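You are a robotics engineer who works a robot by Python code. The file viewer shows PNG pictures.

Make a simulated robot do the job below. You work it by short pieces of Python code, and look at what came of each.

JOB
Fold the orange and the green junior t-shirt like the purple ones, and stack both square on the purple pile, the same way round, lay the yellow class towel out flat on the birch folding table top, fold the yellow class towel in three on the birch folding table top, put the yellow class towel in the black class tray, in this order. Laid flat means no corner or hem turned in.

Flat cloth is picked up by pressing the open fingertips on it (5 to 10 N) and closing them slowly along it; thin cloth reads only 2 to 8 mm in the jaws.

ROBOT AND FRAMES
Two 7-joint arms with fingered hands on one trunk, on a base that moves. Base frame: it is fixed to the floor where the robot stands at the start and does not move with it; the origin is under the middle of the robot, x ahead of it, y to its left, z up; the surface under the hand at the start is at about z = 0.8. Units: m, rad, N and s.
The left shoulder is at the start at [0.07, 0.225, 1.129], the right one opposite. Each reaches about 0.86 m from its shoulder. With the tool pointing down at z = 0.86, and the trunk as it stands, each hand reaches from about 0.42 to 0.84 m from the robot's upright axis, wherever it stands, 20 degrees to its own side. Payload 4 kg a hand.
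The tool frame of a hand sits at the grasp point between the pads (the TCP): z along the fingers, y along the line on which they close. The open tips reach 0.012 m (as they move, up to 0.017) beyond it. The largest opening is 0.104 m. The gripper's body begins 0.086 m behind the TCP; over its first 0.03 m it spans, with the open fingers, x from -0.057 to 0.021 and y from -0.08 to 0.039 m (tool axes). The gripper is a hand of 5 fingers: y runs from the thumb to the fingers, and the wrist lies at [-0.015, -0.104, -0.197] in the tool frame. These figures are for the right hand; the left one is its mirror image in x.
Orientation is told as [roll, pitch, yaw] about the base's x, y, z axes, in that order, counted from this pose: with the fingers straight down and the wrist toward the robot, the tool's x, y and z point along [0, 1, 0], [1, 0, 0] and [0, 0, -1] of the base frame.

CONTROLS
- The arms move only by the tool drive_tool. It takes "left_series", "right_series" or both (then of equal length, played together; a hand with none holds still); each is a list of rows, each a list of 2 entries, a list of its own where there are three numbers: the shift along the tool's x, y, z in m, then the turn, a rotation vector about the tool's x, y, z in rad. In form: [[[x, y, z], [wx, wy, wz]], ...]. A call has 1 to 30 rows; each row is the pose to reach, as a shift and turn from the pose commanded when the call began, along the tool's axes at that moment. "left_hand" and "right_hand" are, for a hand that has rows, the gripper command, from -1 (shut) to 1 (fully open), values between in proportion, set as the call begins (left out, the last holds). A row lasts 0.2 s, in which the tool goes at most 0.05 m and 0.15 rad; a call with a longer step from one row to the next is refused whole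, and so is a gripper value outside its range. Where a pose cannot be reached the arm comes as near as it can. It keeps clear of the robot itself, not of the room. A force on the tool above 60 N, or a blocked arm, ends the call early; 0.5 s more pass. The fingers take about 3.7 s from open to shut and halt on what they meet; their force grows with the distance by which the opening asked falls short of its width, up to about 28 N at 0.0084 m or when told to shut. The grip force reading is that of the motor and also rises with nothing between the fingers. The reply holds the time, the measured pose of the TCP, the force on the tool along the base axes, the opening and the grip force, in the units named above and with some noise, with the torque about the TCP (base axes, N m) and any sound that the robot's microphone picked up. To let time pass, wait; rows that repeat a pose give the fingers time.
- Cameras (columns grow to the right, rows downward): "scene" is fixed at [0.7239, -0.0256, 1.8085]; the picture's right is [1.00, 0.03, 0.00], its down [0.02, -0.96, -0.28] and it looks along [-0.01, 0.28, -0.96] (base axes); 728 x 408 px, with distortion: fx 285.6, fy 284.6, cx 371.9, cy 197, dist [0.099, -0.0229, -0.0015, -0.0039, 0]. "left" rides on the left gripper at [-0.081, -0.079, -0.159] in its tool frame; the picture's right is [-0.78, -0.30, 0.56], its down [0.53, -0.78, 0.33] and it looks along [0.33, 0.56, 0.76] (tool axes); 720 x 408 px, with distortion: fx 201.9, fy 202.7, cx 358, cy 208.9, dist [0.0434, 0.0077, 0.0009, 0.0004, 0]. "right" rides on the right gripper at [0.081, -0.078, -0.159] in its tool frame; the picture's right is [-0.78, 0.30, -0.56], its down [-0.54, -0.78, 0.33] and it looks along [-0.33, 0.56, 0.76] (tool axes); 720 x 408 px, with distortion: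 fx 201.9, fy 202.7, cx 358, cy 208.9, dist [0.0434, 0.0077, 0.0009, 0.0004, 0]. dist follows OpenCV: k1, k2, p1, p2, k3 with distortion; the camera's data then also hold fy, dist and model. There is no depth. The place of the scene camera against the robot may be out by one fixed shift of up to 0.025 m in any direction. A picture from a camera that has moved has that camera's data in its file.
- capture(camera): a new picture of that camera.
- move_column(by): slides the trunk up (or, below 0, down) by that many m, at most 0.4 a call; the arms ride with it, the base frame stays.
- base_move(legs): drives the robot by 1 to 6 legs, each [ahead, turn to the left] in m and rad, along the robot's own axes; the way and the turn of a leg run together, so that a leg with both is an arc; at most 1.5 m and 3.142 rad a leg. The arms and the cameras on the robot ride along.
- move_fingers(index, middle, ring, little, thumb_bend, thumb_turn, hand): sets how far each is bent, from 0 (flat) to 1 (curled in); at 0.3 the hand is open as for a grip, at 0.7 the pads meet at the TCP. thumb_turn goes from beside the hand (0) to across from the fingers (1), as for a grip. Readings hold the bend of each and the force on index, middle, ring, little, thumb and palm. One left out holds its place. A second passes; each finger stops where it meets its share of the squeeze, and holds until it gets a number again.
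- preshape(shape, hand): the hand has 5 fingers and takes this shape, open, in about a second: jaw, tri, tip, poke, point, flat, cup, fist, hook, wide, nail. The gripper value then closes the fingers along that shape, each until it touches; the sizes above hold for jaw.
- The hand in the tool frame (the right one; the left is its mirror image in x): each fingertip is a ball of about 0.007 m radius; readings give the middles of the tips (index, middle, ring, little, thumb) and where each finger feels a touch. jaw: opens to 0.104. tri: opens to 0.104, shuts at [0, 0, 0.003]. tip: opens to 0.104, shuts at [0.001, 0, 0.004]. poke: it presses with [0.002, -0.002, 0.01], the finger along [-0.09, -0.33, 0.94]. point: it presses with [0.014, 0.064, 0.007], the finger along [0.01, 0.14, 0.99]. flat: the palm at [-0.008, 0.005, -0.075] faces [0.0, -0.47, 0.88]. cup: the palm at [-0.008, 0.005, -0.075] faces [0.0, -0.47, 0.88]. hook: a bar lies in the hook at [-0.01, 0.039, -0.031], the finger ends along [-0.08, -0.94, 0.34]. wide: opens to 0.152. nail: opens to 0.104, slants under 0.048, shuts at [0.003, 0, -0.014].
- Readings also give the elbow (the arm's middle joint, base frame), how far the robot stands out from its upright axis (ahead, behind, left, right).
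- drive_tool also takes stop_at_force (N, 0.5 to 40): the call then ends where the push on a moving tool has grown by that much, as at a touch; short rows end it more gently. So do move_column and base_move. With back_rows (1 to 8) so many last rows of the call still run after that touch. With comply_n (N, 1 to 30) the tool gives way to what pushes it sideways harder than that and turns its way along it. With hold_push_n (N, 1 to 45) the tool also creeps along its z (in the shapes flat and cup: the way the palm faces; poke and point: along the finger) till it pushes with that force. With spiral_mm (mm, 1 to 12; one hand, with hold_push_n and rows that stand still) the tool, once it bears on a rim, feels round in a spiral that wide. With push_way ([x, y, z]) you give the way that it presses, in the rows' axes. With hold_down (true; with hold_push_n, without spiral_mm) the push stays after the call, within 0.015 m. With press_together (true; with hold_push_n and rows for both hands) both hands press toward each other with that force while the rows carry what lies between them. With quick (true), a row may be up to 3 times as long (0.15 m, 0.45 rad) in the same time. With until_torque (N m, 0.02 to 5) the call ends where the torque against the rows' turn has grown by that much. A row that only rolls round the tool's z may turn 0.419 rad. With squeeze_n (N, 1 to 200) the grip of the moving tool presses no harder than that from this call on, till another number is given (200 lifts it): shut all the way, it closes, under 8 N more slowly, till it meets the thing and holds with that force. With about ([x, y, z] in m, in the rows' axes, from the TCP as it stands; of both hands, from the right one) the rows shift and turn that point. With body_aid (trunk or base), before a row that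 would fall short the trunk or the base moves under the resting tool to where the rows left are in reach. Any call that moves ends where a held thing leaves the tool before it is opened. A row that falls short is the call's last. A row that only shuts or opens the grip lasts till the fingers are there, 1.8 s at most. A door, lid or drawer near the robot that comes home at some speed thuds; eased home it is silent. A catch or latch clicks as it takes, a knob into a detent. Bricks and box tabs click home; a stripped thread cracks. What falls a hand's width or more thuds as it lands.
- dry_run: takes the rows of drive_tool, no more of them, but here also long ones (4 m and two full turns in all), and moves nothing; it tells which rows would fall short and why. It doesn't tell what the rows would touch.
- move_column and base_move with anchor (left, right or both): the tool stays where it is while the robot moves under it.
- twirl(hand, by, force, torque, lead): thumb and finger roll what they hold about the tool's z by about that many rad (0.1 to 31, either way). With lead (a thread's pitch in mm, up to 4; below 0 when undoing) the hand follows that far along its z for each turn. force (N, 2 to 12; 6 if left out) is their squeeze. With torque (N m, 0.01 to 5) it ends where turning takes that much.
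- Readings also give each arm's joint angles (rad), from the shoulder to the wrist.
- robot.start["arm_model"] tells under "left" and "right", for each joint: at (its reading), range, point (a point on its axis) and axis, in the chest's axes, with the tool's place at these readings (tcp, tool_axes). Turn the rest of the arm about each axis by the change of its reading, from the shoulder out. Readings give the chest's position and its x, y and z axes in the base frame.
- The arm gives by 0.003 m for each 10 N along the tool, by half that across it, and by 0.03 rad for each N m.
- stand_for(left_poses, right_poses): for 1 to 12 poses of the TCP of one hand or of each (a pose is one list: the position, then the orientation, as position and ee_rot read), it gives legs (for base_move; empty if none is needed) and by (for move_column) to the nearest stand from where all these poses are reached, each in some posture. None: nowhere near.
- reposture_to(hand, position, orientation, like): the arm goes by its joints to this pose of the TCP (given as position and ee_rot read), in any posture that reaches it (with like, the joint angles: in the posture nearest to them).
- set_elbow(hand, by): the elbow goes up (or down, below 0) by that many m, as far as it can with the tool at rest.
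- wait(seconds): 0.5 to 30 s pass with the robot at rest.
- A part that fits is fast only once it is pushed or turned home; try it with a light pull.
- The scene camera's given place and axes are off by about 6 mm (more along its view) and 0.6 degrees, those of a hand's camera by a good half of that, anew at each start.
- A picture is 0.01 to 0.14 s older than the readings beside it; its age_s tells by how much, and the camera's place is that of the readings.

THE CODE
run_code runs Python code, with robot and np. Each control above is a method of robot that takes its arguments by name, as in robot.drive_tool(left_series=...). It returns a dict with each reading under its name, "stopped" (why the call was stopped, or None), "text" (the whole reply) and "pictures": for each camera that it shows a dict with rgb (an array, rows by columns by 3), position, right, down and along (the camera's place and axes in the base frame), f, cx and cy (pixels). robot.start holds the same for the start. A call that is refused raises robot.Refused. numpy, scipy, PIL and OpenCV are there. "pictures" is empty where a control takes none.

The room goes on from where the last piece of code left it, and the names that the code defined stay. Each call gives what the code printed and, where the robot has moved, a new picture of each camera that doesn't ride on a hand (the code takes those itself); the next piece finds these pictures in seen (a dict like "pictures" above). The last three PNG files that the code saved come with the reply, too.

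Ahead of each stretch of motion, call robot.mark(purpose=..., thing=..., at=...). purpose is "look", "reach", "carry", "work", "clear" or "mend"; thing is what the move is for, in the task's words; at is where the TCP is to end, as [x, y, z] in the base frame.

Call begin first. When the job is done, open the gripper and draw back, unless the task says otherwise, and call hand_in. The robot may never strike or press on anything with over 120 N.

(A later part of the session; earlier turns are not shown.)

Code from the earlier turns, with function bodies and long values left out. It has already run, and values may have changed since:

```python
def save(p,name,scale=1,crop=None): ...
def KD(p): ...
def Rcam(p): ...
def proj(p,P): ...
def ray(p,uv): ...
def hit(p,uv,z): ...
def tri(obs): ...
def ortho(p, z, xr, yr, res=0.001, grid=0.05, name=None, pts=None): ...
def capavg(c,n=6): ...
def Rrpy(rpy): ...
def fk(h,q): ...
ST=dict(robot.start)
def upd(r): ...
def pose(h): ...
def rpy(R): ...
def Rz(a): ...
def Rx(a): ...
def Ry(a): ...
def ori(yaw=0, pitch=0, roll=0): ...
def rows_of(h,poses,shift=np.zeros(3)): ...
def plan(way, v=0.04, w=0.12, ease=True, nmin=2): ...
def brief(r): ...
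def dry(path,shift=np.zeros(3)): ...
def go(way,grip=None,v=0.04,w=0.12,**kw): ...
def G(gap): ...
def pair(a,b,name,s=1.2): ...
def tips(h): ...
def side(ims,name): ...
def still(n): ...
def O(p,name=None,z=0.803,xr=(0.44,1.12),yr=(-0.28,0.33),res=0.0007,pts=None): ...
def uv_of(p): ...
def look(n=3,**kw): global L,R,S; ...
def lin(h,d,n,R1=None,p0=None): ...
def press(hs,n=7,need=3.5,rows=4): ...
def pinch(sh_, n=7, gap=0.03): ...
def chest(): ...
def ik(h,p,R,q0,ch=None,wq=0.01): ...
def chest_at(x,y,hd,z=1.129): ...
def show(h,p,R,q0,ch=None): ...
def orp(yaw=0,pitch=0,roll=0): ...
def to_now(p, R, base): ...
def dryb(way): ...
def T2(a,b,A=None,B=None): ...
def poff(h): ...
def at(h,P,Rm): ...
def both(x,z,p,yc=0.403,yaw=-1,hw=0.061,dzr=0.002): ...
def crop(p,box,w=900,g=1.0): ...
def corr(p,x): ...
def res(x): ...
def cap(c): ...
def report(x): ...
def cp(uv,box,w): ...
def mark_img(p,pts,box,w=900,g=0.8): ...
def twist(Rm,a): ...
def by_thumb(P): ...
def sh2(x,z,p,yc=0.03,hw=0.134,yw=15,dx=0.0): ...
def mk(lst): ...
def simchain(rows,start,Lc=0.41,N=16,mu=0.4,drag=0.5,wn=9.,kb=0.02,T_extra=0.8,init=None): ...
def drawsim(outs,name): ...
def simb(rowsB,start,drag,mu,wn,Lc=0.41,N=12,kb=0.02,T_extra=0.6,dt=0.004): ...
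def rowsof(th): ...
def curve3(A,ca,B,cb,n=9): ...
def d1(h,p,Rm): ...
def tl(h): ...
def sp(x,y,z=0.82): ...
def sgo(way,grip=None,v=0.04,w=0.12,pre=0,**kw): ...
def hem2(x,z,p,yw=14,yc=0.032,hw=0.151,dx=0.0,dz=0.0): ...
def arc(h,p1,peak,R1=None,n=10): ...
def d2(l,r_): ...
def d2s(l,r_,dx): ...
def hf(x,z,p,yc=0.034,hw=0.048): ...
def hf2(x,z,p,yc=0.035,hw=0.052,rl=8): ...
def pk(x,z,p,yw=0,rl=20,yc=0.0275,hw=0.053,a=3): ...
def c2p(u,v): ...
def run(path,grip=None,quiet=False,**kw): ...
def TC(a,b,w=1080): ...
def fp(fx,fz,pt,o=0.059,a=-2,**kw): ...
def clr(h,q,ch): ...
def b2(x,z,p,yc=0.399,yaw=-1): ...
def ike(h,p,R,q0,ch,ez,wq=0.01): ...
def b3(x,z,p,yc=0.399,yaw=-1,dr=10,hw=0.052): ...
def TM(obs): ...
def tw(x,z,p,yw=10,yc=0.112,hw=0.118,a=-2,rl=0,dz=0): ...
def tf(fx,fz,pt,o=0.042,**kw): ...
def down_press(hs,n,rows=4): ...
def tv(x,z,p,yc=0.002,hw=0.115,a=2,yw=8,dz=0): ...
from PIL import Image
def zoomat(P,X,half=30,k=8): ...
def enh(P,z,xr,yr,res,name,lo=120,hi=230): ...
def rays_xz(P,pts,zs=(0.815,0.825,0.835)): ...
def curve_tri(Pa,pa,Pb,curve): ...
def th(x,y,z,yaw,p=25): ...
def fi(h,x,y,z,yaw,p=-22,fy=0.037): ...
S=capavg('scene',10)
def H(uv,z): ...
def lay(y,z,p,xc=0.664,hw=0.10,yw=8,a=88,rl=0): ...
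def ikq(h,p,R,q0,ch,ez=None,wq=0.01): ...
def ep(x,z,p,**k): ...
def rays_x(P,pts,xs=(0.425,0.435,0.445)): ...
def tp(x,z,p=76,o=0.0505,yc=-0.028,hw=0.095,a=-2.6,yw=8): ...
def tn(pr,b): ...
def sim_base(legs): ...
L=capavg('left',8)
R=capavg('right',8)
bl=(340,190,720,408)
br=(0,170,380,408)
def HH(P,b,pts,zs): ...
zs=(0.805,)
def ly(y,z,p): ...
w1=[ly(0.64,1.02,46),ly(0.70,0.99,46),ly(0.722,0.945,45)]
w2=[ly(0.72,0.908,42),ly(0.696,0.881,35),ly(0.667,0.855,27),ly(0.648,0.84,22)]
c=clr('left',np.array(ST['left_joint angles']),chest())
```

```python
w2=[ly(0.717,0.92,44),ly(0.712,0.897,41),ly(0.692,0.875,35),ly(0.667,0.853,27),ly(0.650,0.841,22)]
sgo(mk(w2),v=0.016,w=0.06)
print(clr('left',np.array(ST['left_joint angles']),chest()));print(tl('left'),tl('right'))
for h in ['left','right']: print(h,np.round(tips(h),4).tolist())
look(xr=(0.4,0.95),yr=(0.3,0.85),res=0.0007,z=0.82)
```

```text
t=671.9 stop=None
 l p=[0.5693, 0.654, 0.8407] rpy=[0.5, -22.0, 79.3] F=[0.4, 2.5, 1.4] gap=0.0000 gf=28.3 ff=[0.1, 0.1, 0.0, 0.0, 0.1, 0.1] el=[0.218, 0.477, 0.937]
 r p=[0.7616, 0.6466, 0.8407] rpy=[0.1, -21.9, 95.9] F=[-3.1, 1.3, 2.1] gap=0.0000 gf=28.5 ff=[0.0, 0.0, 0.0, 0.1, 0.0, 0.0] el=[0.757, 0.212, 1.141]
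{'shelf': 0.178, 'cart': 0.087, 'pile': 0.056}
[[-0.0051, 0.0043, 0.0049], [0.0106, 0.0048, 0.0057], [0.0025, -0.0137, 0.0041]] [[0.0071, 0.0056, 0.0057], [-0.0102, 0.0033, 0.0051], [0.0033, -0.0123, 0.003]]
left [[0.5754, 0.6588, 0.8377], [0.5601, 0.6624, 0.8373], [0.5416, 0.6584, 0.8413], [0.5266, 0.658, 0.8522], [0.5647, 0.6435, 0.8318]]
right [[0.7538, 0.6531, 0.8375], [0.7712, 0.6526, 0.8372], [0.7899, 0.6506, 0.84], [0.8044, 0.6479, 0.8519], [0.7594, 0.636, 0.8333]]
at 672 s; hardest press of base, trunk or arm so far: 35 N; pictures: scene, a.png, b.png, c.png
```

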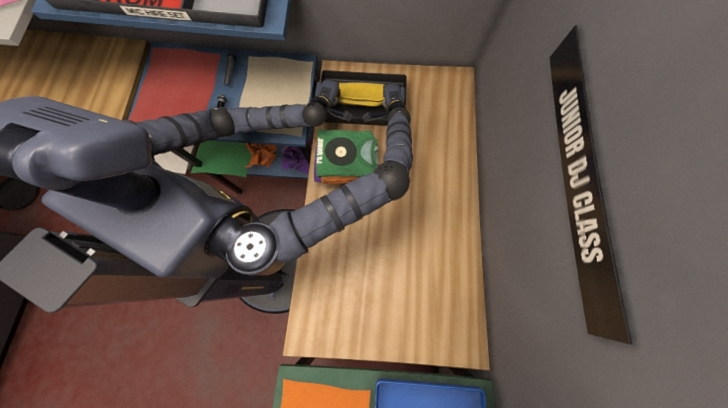

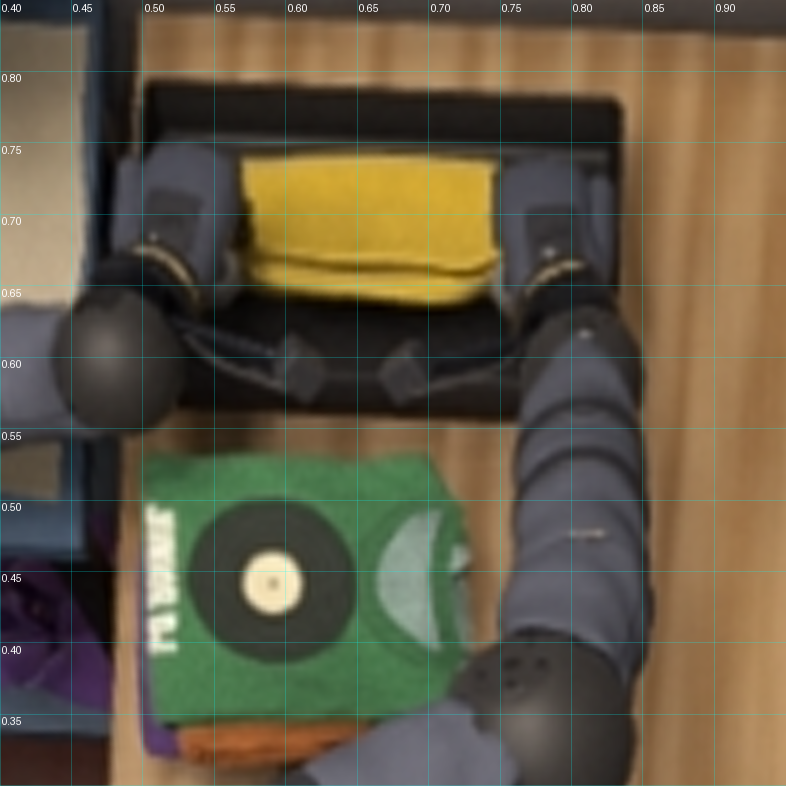

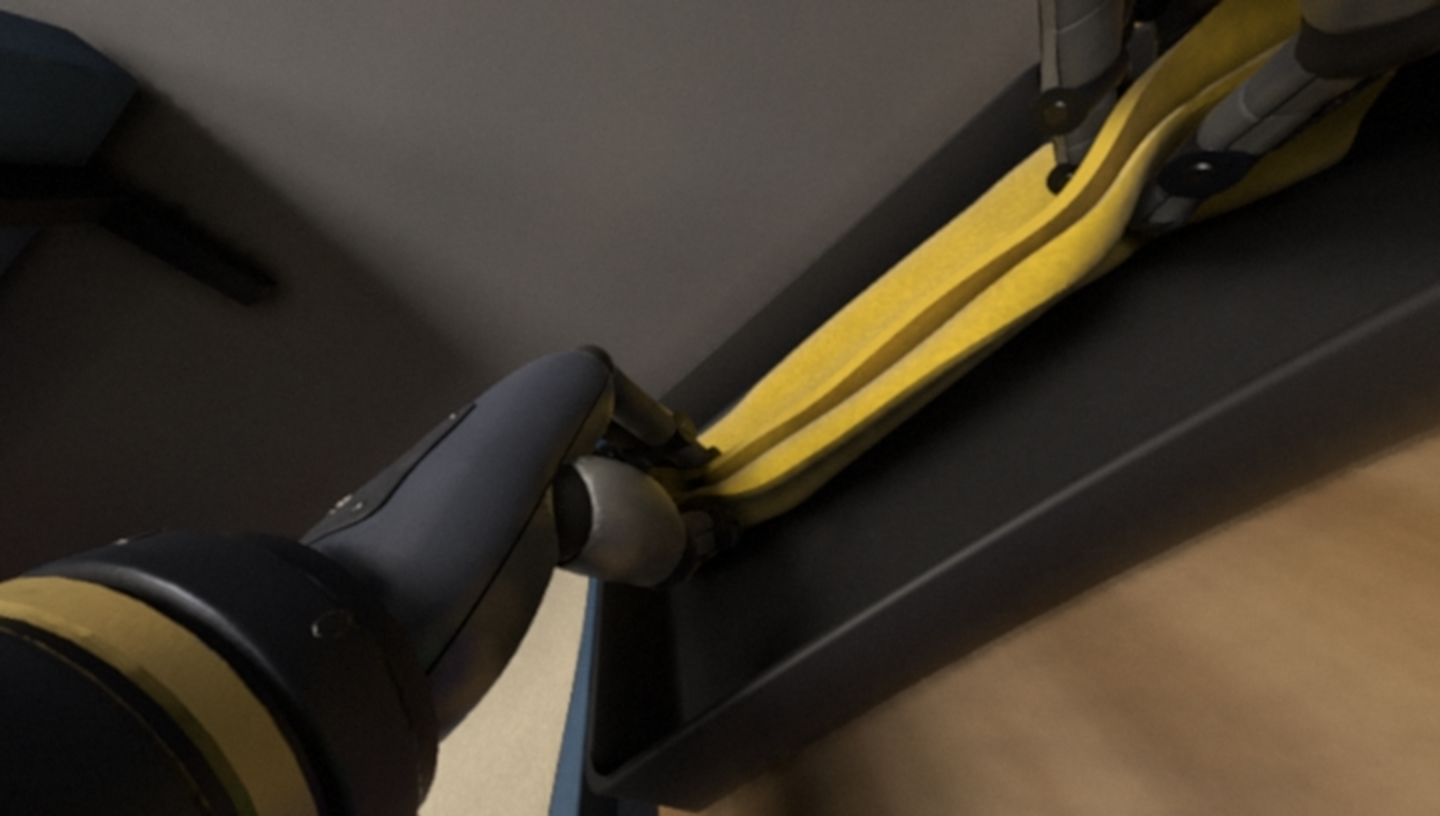

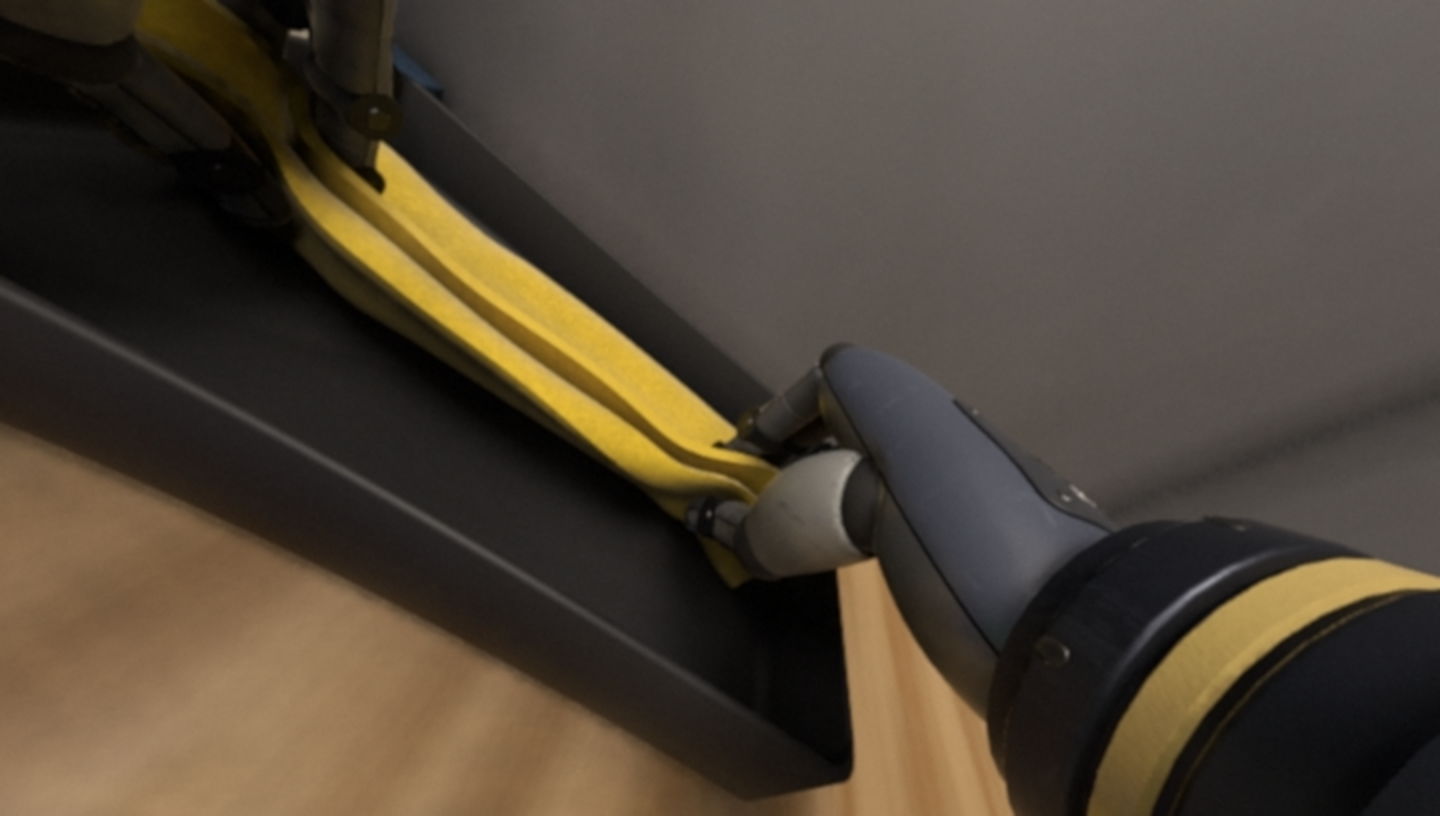

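```python
robot.mark(purpose='clear',thing='yellow class towel in the black class tray',at=[0.664,0.612,0.91])
w3=[ly(0.645,0.843,21),ly(0.633,0.852,19),ly(0.619,0.869,16),ly(0.612,0.895,14),ly(0.61,0.92,14)]
sgo(mk(w3),grip={'left':G(0.04),'right':G(0.04)},v=0.011,w=0.06,pre=4)
print(clr('left',np.array(ST['left_joint angles']),chest()));print(tl('left'),tl('right'))
look(xr=(0.4,0.95),yr=(0.3,0.85),res=0.0007,z=0.82)
```

```text
t=676.1 stop=None
 l p=[0.5684, 0.6139, 0.9205] rpy=[-0.3, -14.0, 80.0] F=[-0.4, 0.2, 0.1] gap=0.0406 gf=0.1 ff=[0.1, 0.1, 0.0, 0.1, 0.0, 0.1] el=[0.238, 0.495, 0.973]
 r p=[0.7589, 0.6061, 0.9197] rpy=[0.0, -14.1, 95.8] F=[-1.2, 0.0, 0.4] gap=0.0413 gf=0.1 ff=[0.0, 0.1, 0.0, 0.0, 0.0, 0.0] el=[0.746, 0.199, 1.251]
{'shelf': 0.124, 'cart': 0.121, 'pile': 0.097}
[[-0.0061, 0.0271, 0.0041], [0.0108, 0.0288, 0.0043], [-0.0003, -0.0283, 0.0027]] [[0.0057, 0.0282, 0.0037], [-0.0108, 0.0279, 0.0045], [0.0001, -0.0279, 0.003]]
at 676 s; hardest press of base, trunk or arm so far: 35 N; pictures: scene, a.png, b.png, c.png
```

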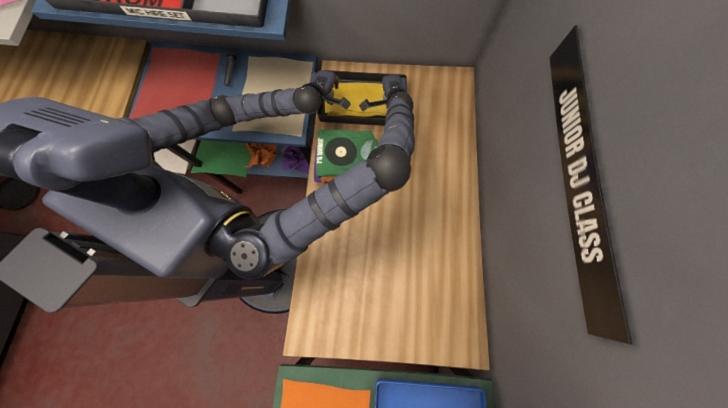

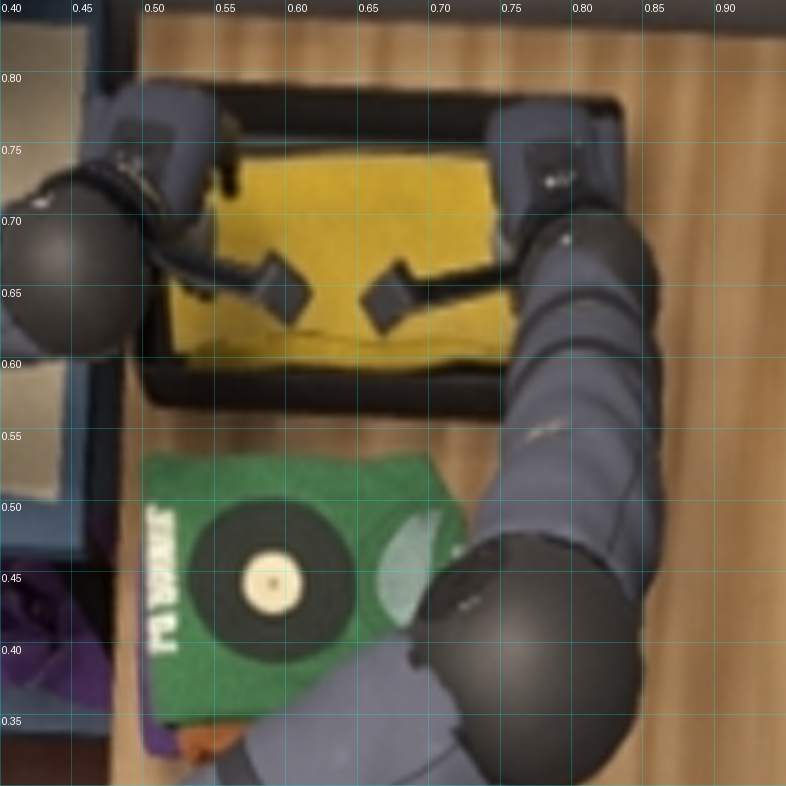

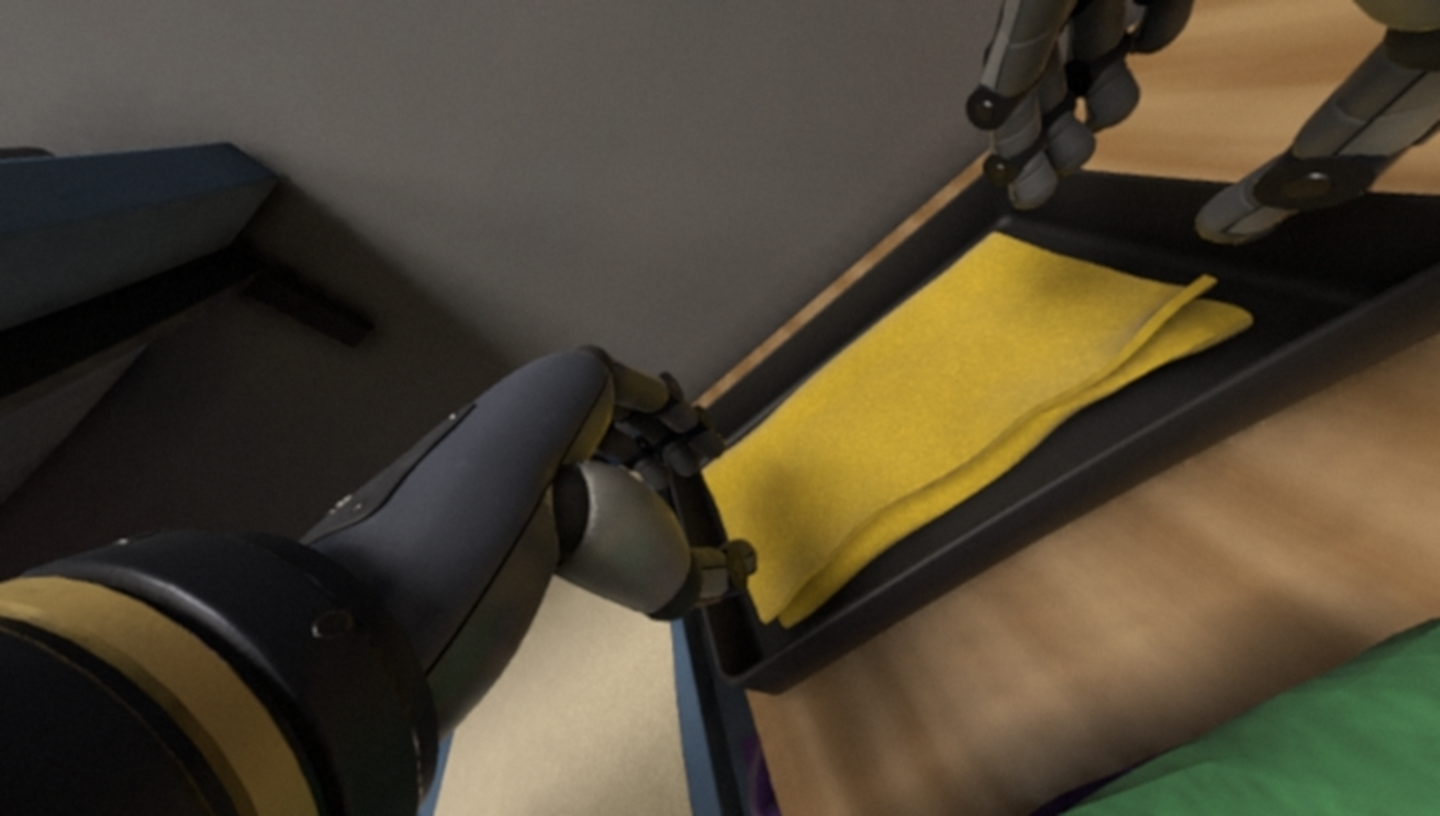

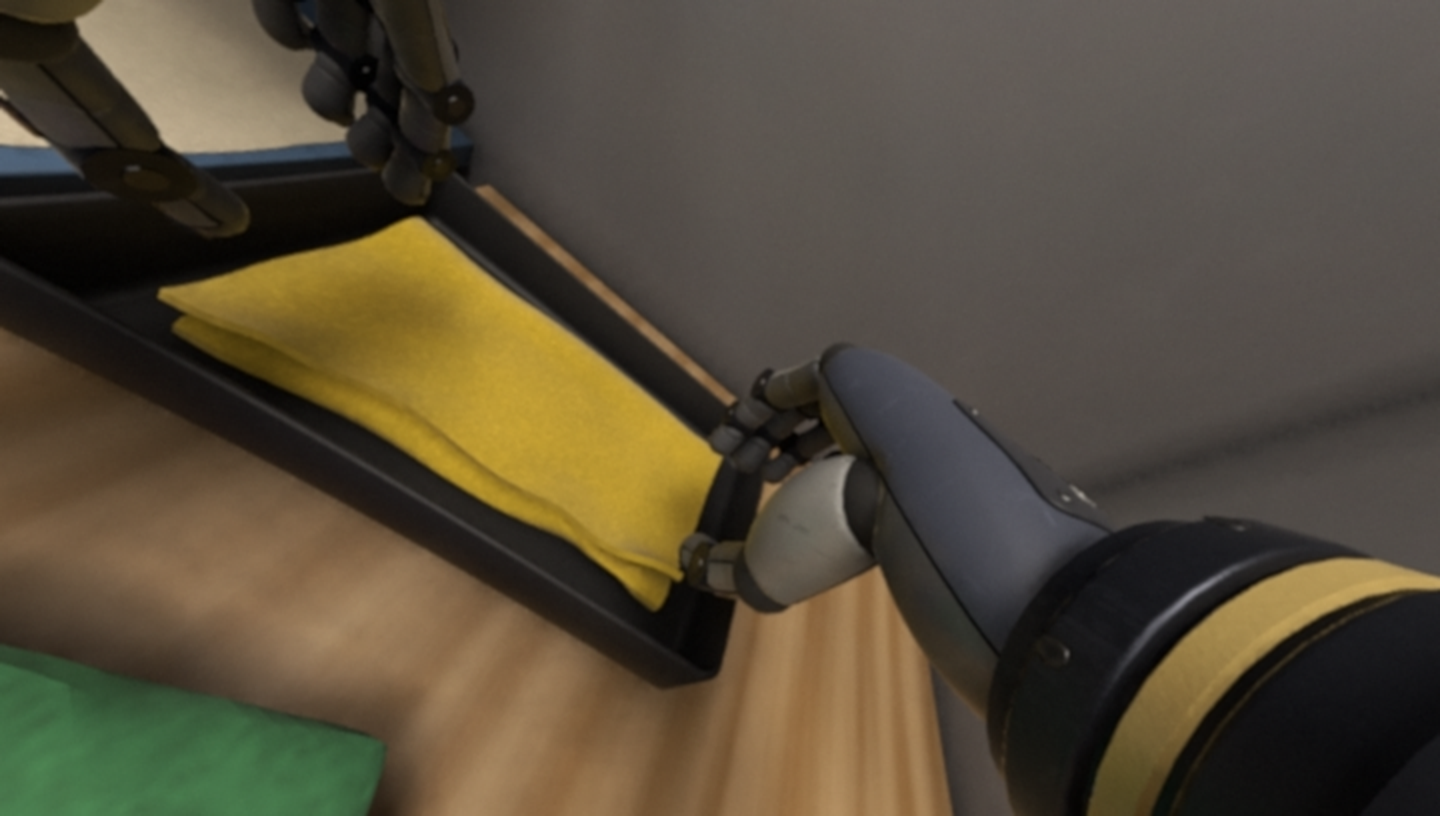

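```python
robot.mark(purpose='clear',thing='yellow class towel in the black class tray',at=[0.75,0.17,1.03])
w4=[ly(0.60,0.965,22),ly(0.57,1.03,38)]
sgo(mk(w4),grip={'left':1,'right':1},v=0.025,w=0.08)
c=clr('left',np.array(ST['left_joint angles']),chest());print(c,sim_base([[-0.14,-0.6]]))
r=upd(robot.base_move(legs=[[-0.14,-0.6]]));brief(r);print(ST['robot x, y, heading'])
look(n=8,xr=(0.4,0.95),yr=(0.25,0.85),res=0.0007,z=0.85)
```

```text
t=678.1 stop=None
 l p=[0.5664, 0.5738, 1.0298] rpy=[0.1, -38.0, 79.7] F=[-1.2, -0.1, 0.7] gap=0.0980 gf=0.0 ff=[0.0, 0.1, 0.1, 0.1, 0.0, 0.0] el=[0.255, 0.517, 1.027]
 r p=[0.7579, 0.5653, 1.03] rpy=[0.0, -38.2, 95.7] F=[-2.3, 2.0, 2.0] gap=0.1019 gf=0.0 ff=[0.1, 0.0, 0.0, 0.0, 0.0, 0.1] el=[0.8, 0.063, 1.197]
{'shelf': 0.114, 'cart': 0.177, 'pile': 0.152} (np.float64(0.142), np.float64(-0.001), np.float64(26.1))
t=680.4 stop=None
 l p=[0.6833, 0.2073, 1.029] rpy=[0.1, -37.8, 44.7] F=[-1.4, 0.7, 1.9] gap=0.0980 gf=0.1 ff=[0.0, 0.1, 0.0, 0.0, 0.0, 0.0] el=[0.395, 0.338, 1.027]
 r p=[0.835, 0.0913, 1.0296] rpy=[0.1, -38.1, 60.7] F=[-1.1, 3.1, 2.9] gap=0.1019 gf=0.1 ff=[0.0, 0.0, 0.1, 0.1, 0.0, 0.0] el=[0.581, -0.346, 1.197]
[0.1396, 0.0025, 0.447]
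at 683 s; hardest press of base, trunk or arm so far: 35 N; pictures: scene, a.png, b.png, c.png
```

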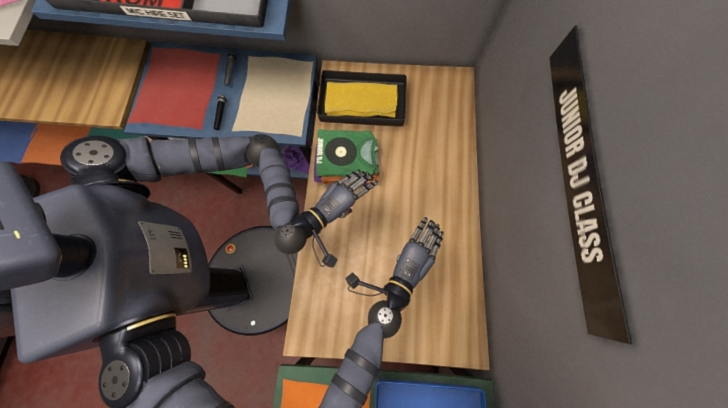

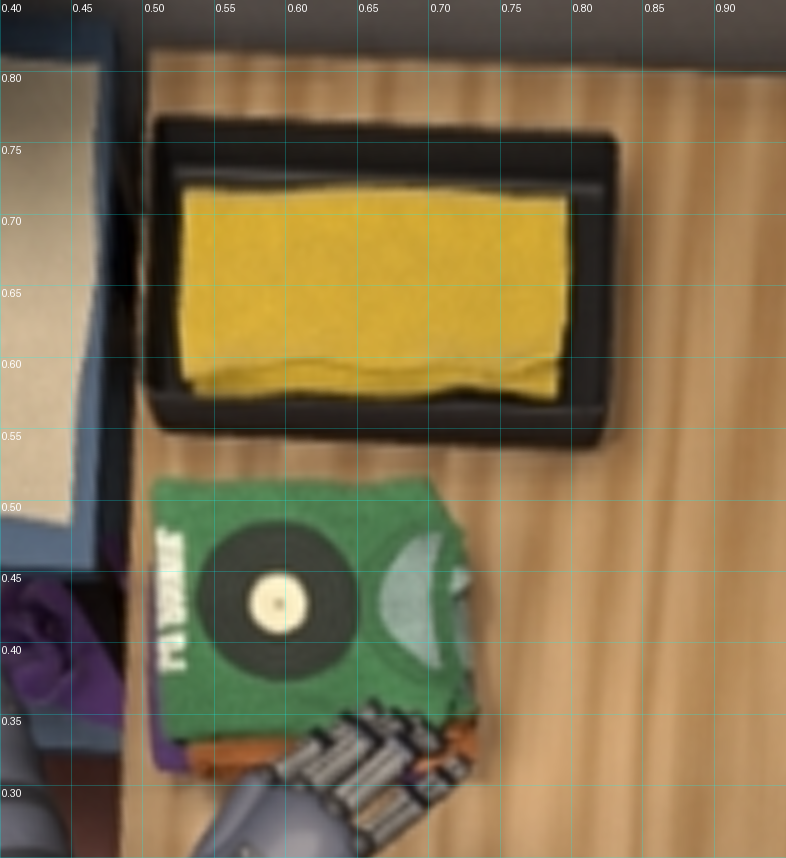

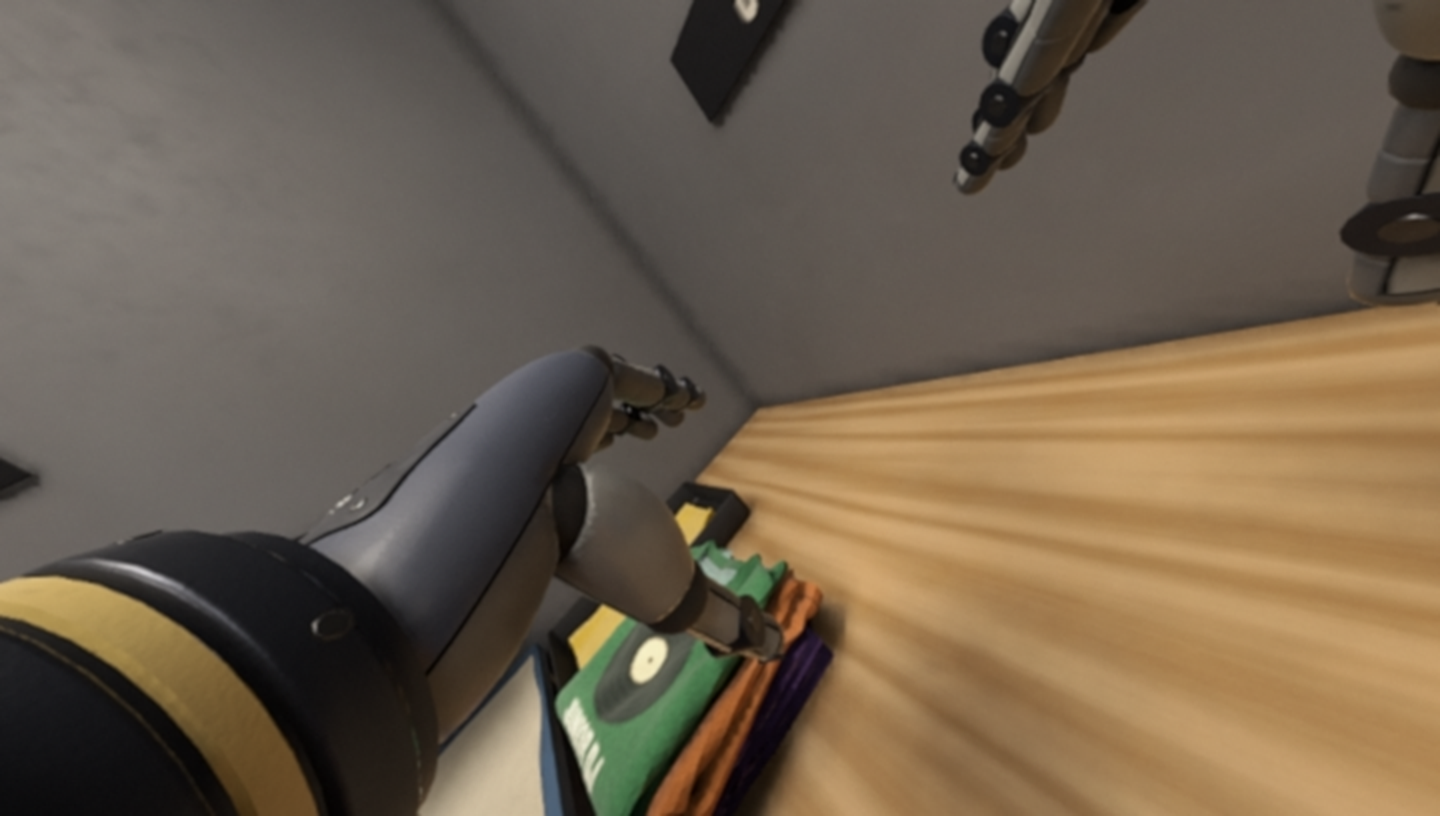

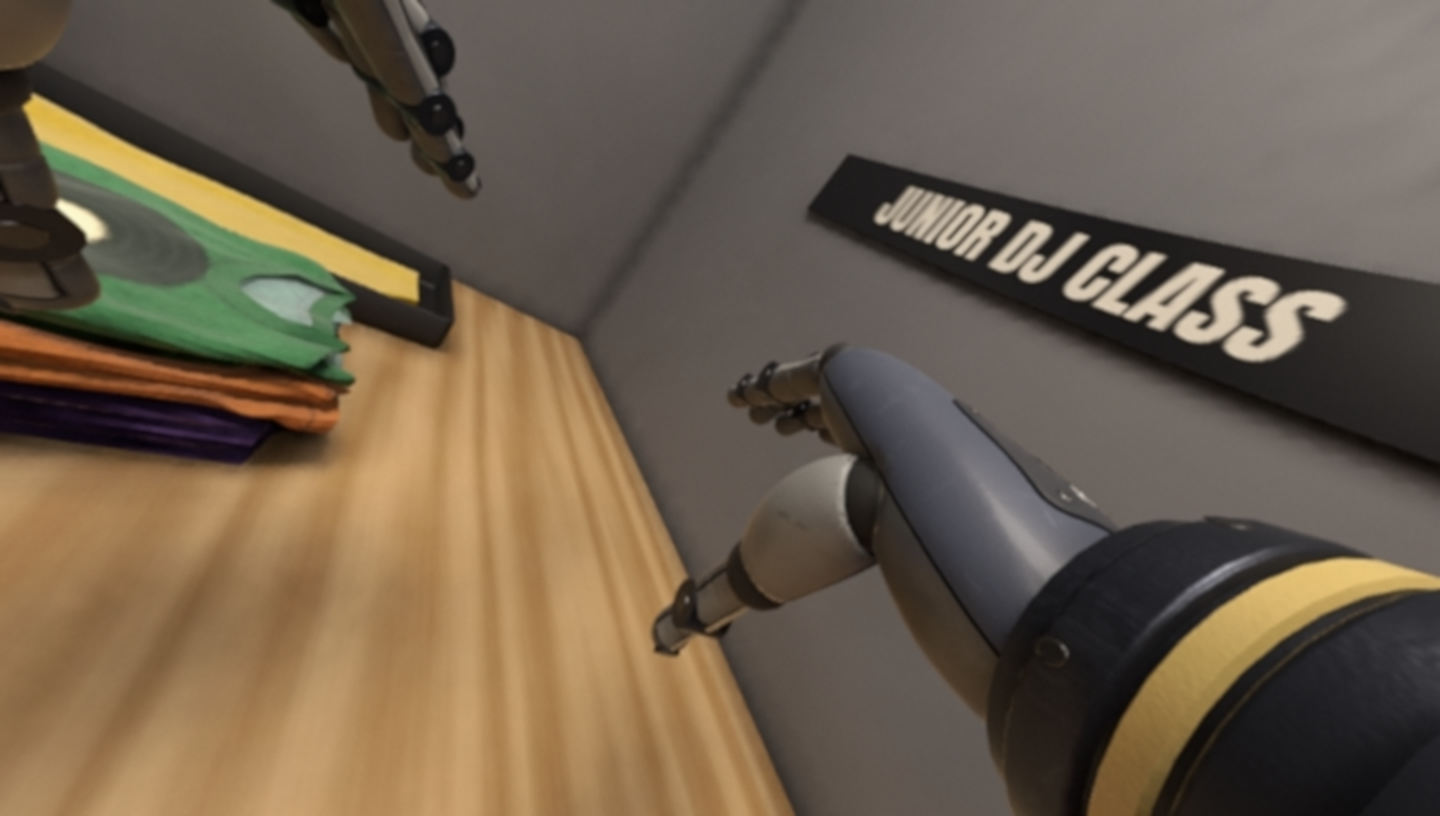

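```python
S0=robot.start['pictures']['scene']
b=(100,0,500,230)
W=Image.new('RGB',(1200,1380));W.paste(crop(S0,b,1200,0.8),(0,0));W.paste(crop(S,b,1200,0.8),(0,690));W.save('a.png')
b=(250,330,520,408)
W=Image.new('RGB',(1080,630));W.paste(crop(S0,b,1080,0.8),(0,0));W.paste(crop(S,b,1080,0.8),(0,315));W.save('b.png')
O(S,'c.png',z=0.82,xr=(0.47,0.87),yr=(0.53,0.82),res=0.0005)
print(ST['hardest press of base, trunk or arm so far'])
```

```text
35 N
at 683 s; hardest press of base, trunk or arm so far: 35 N; pictures: a.png, b.png, c.png
```

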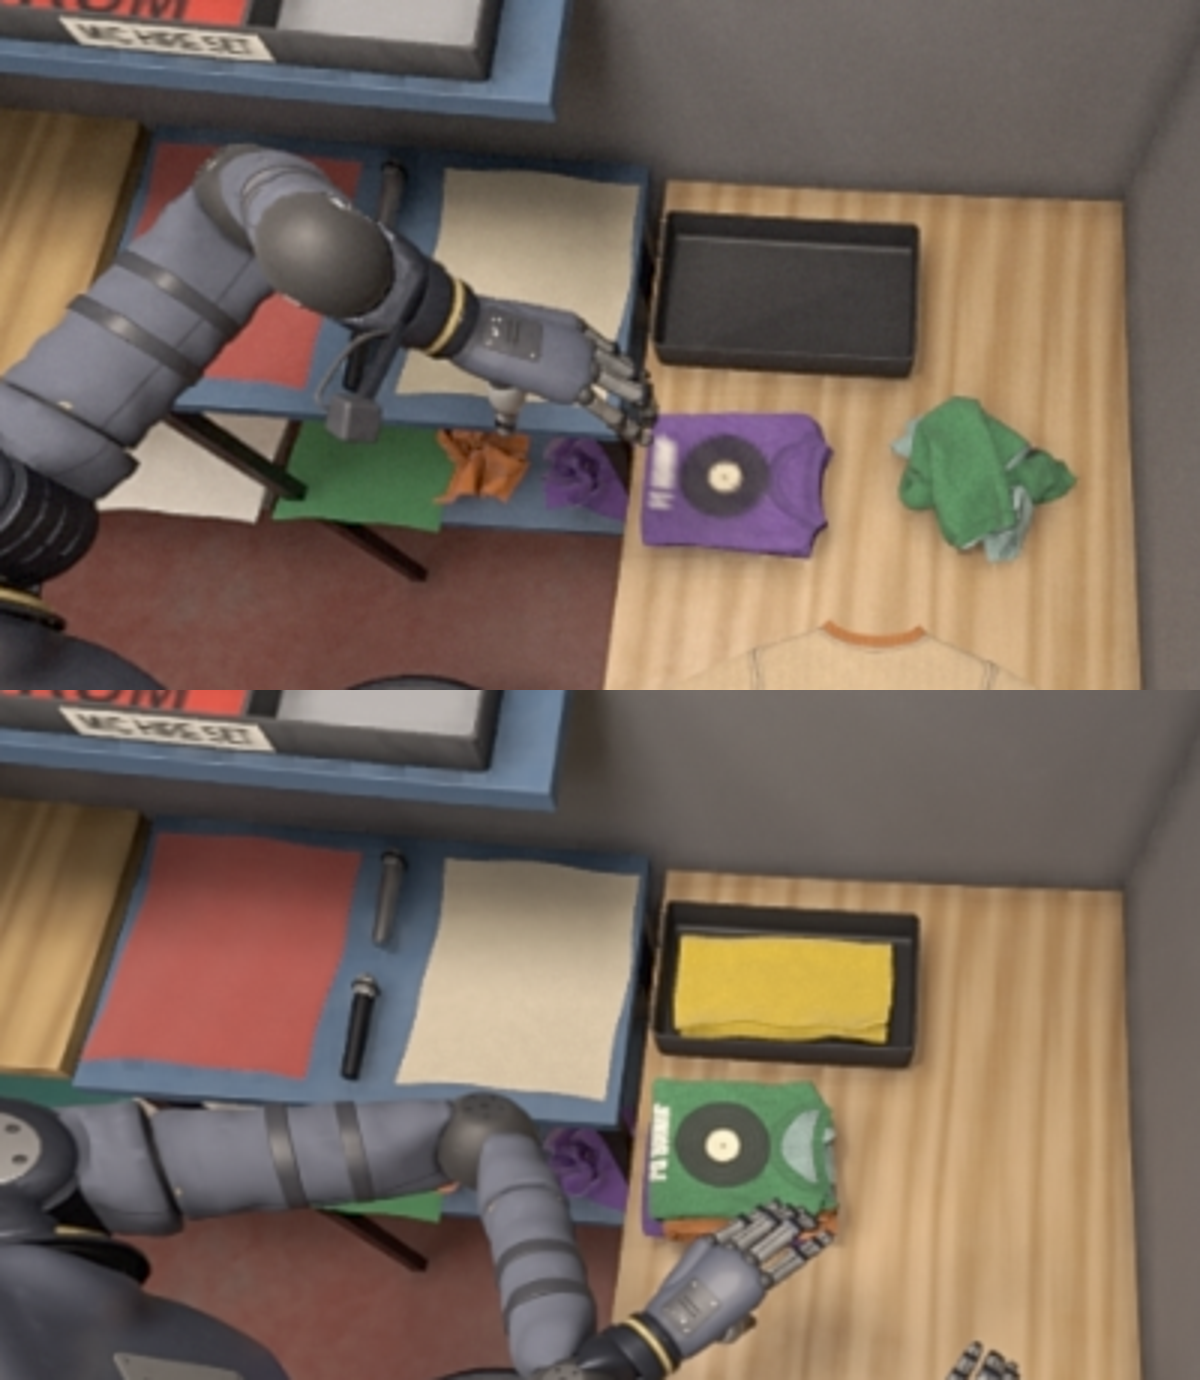

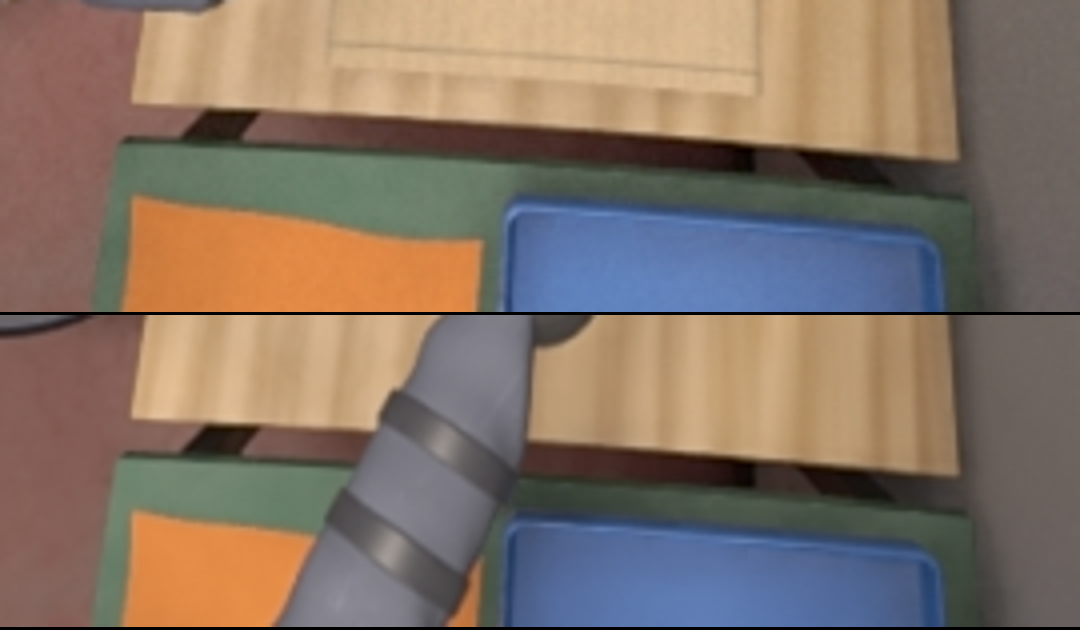

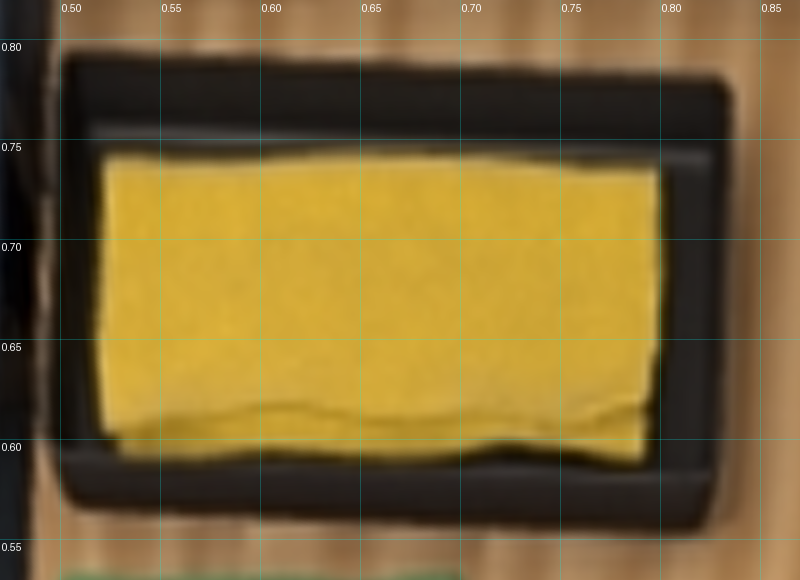

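Request:
hand_in()

```text
Handed in.
```

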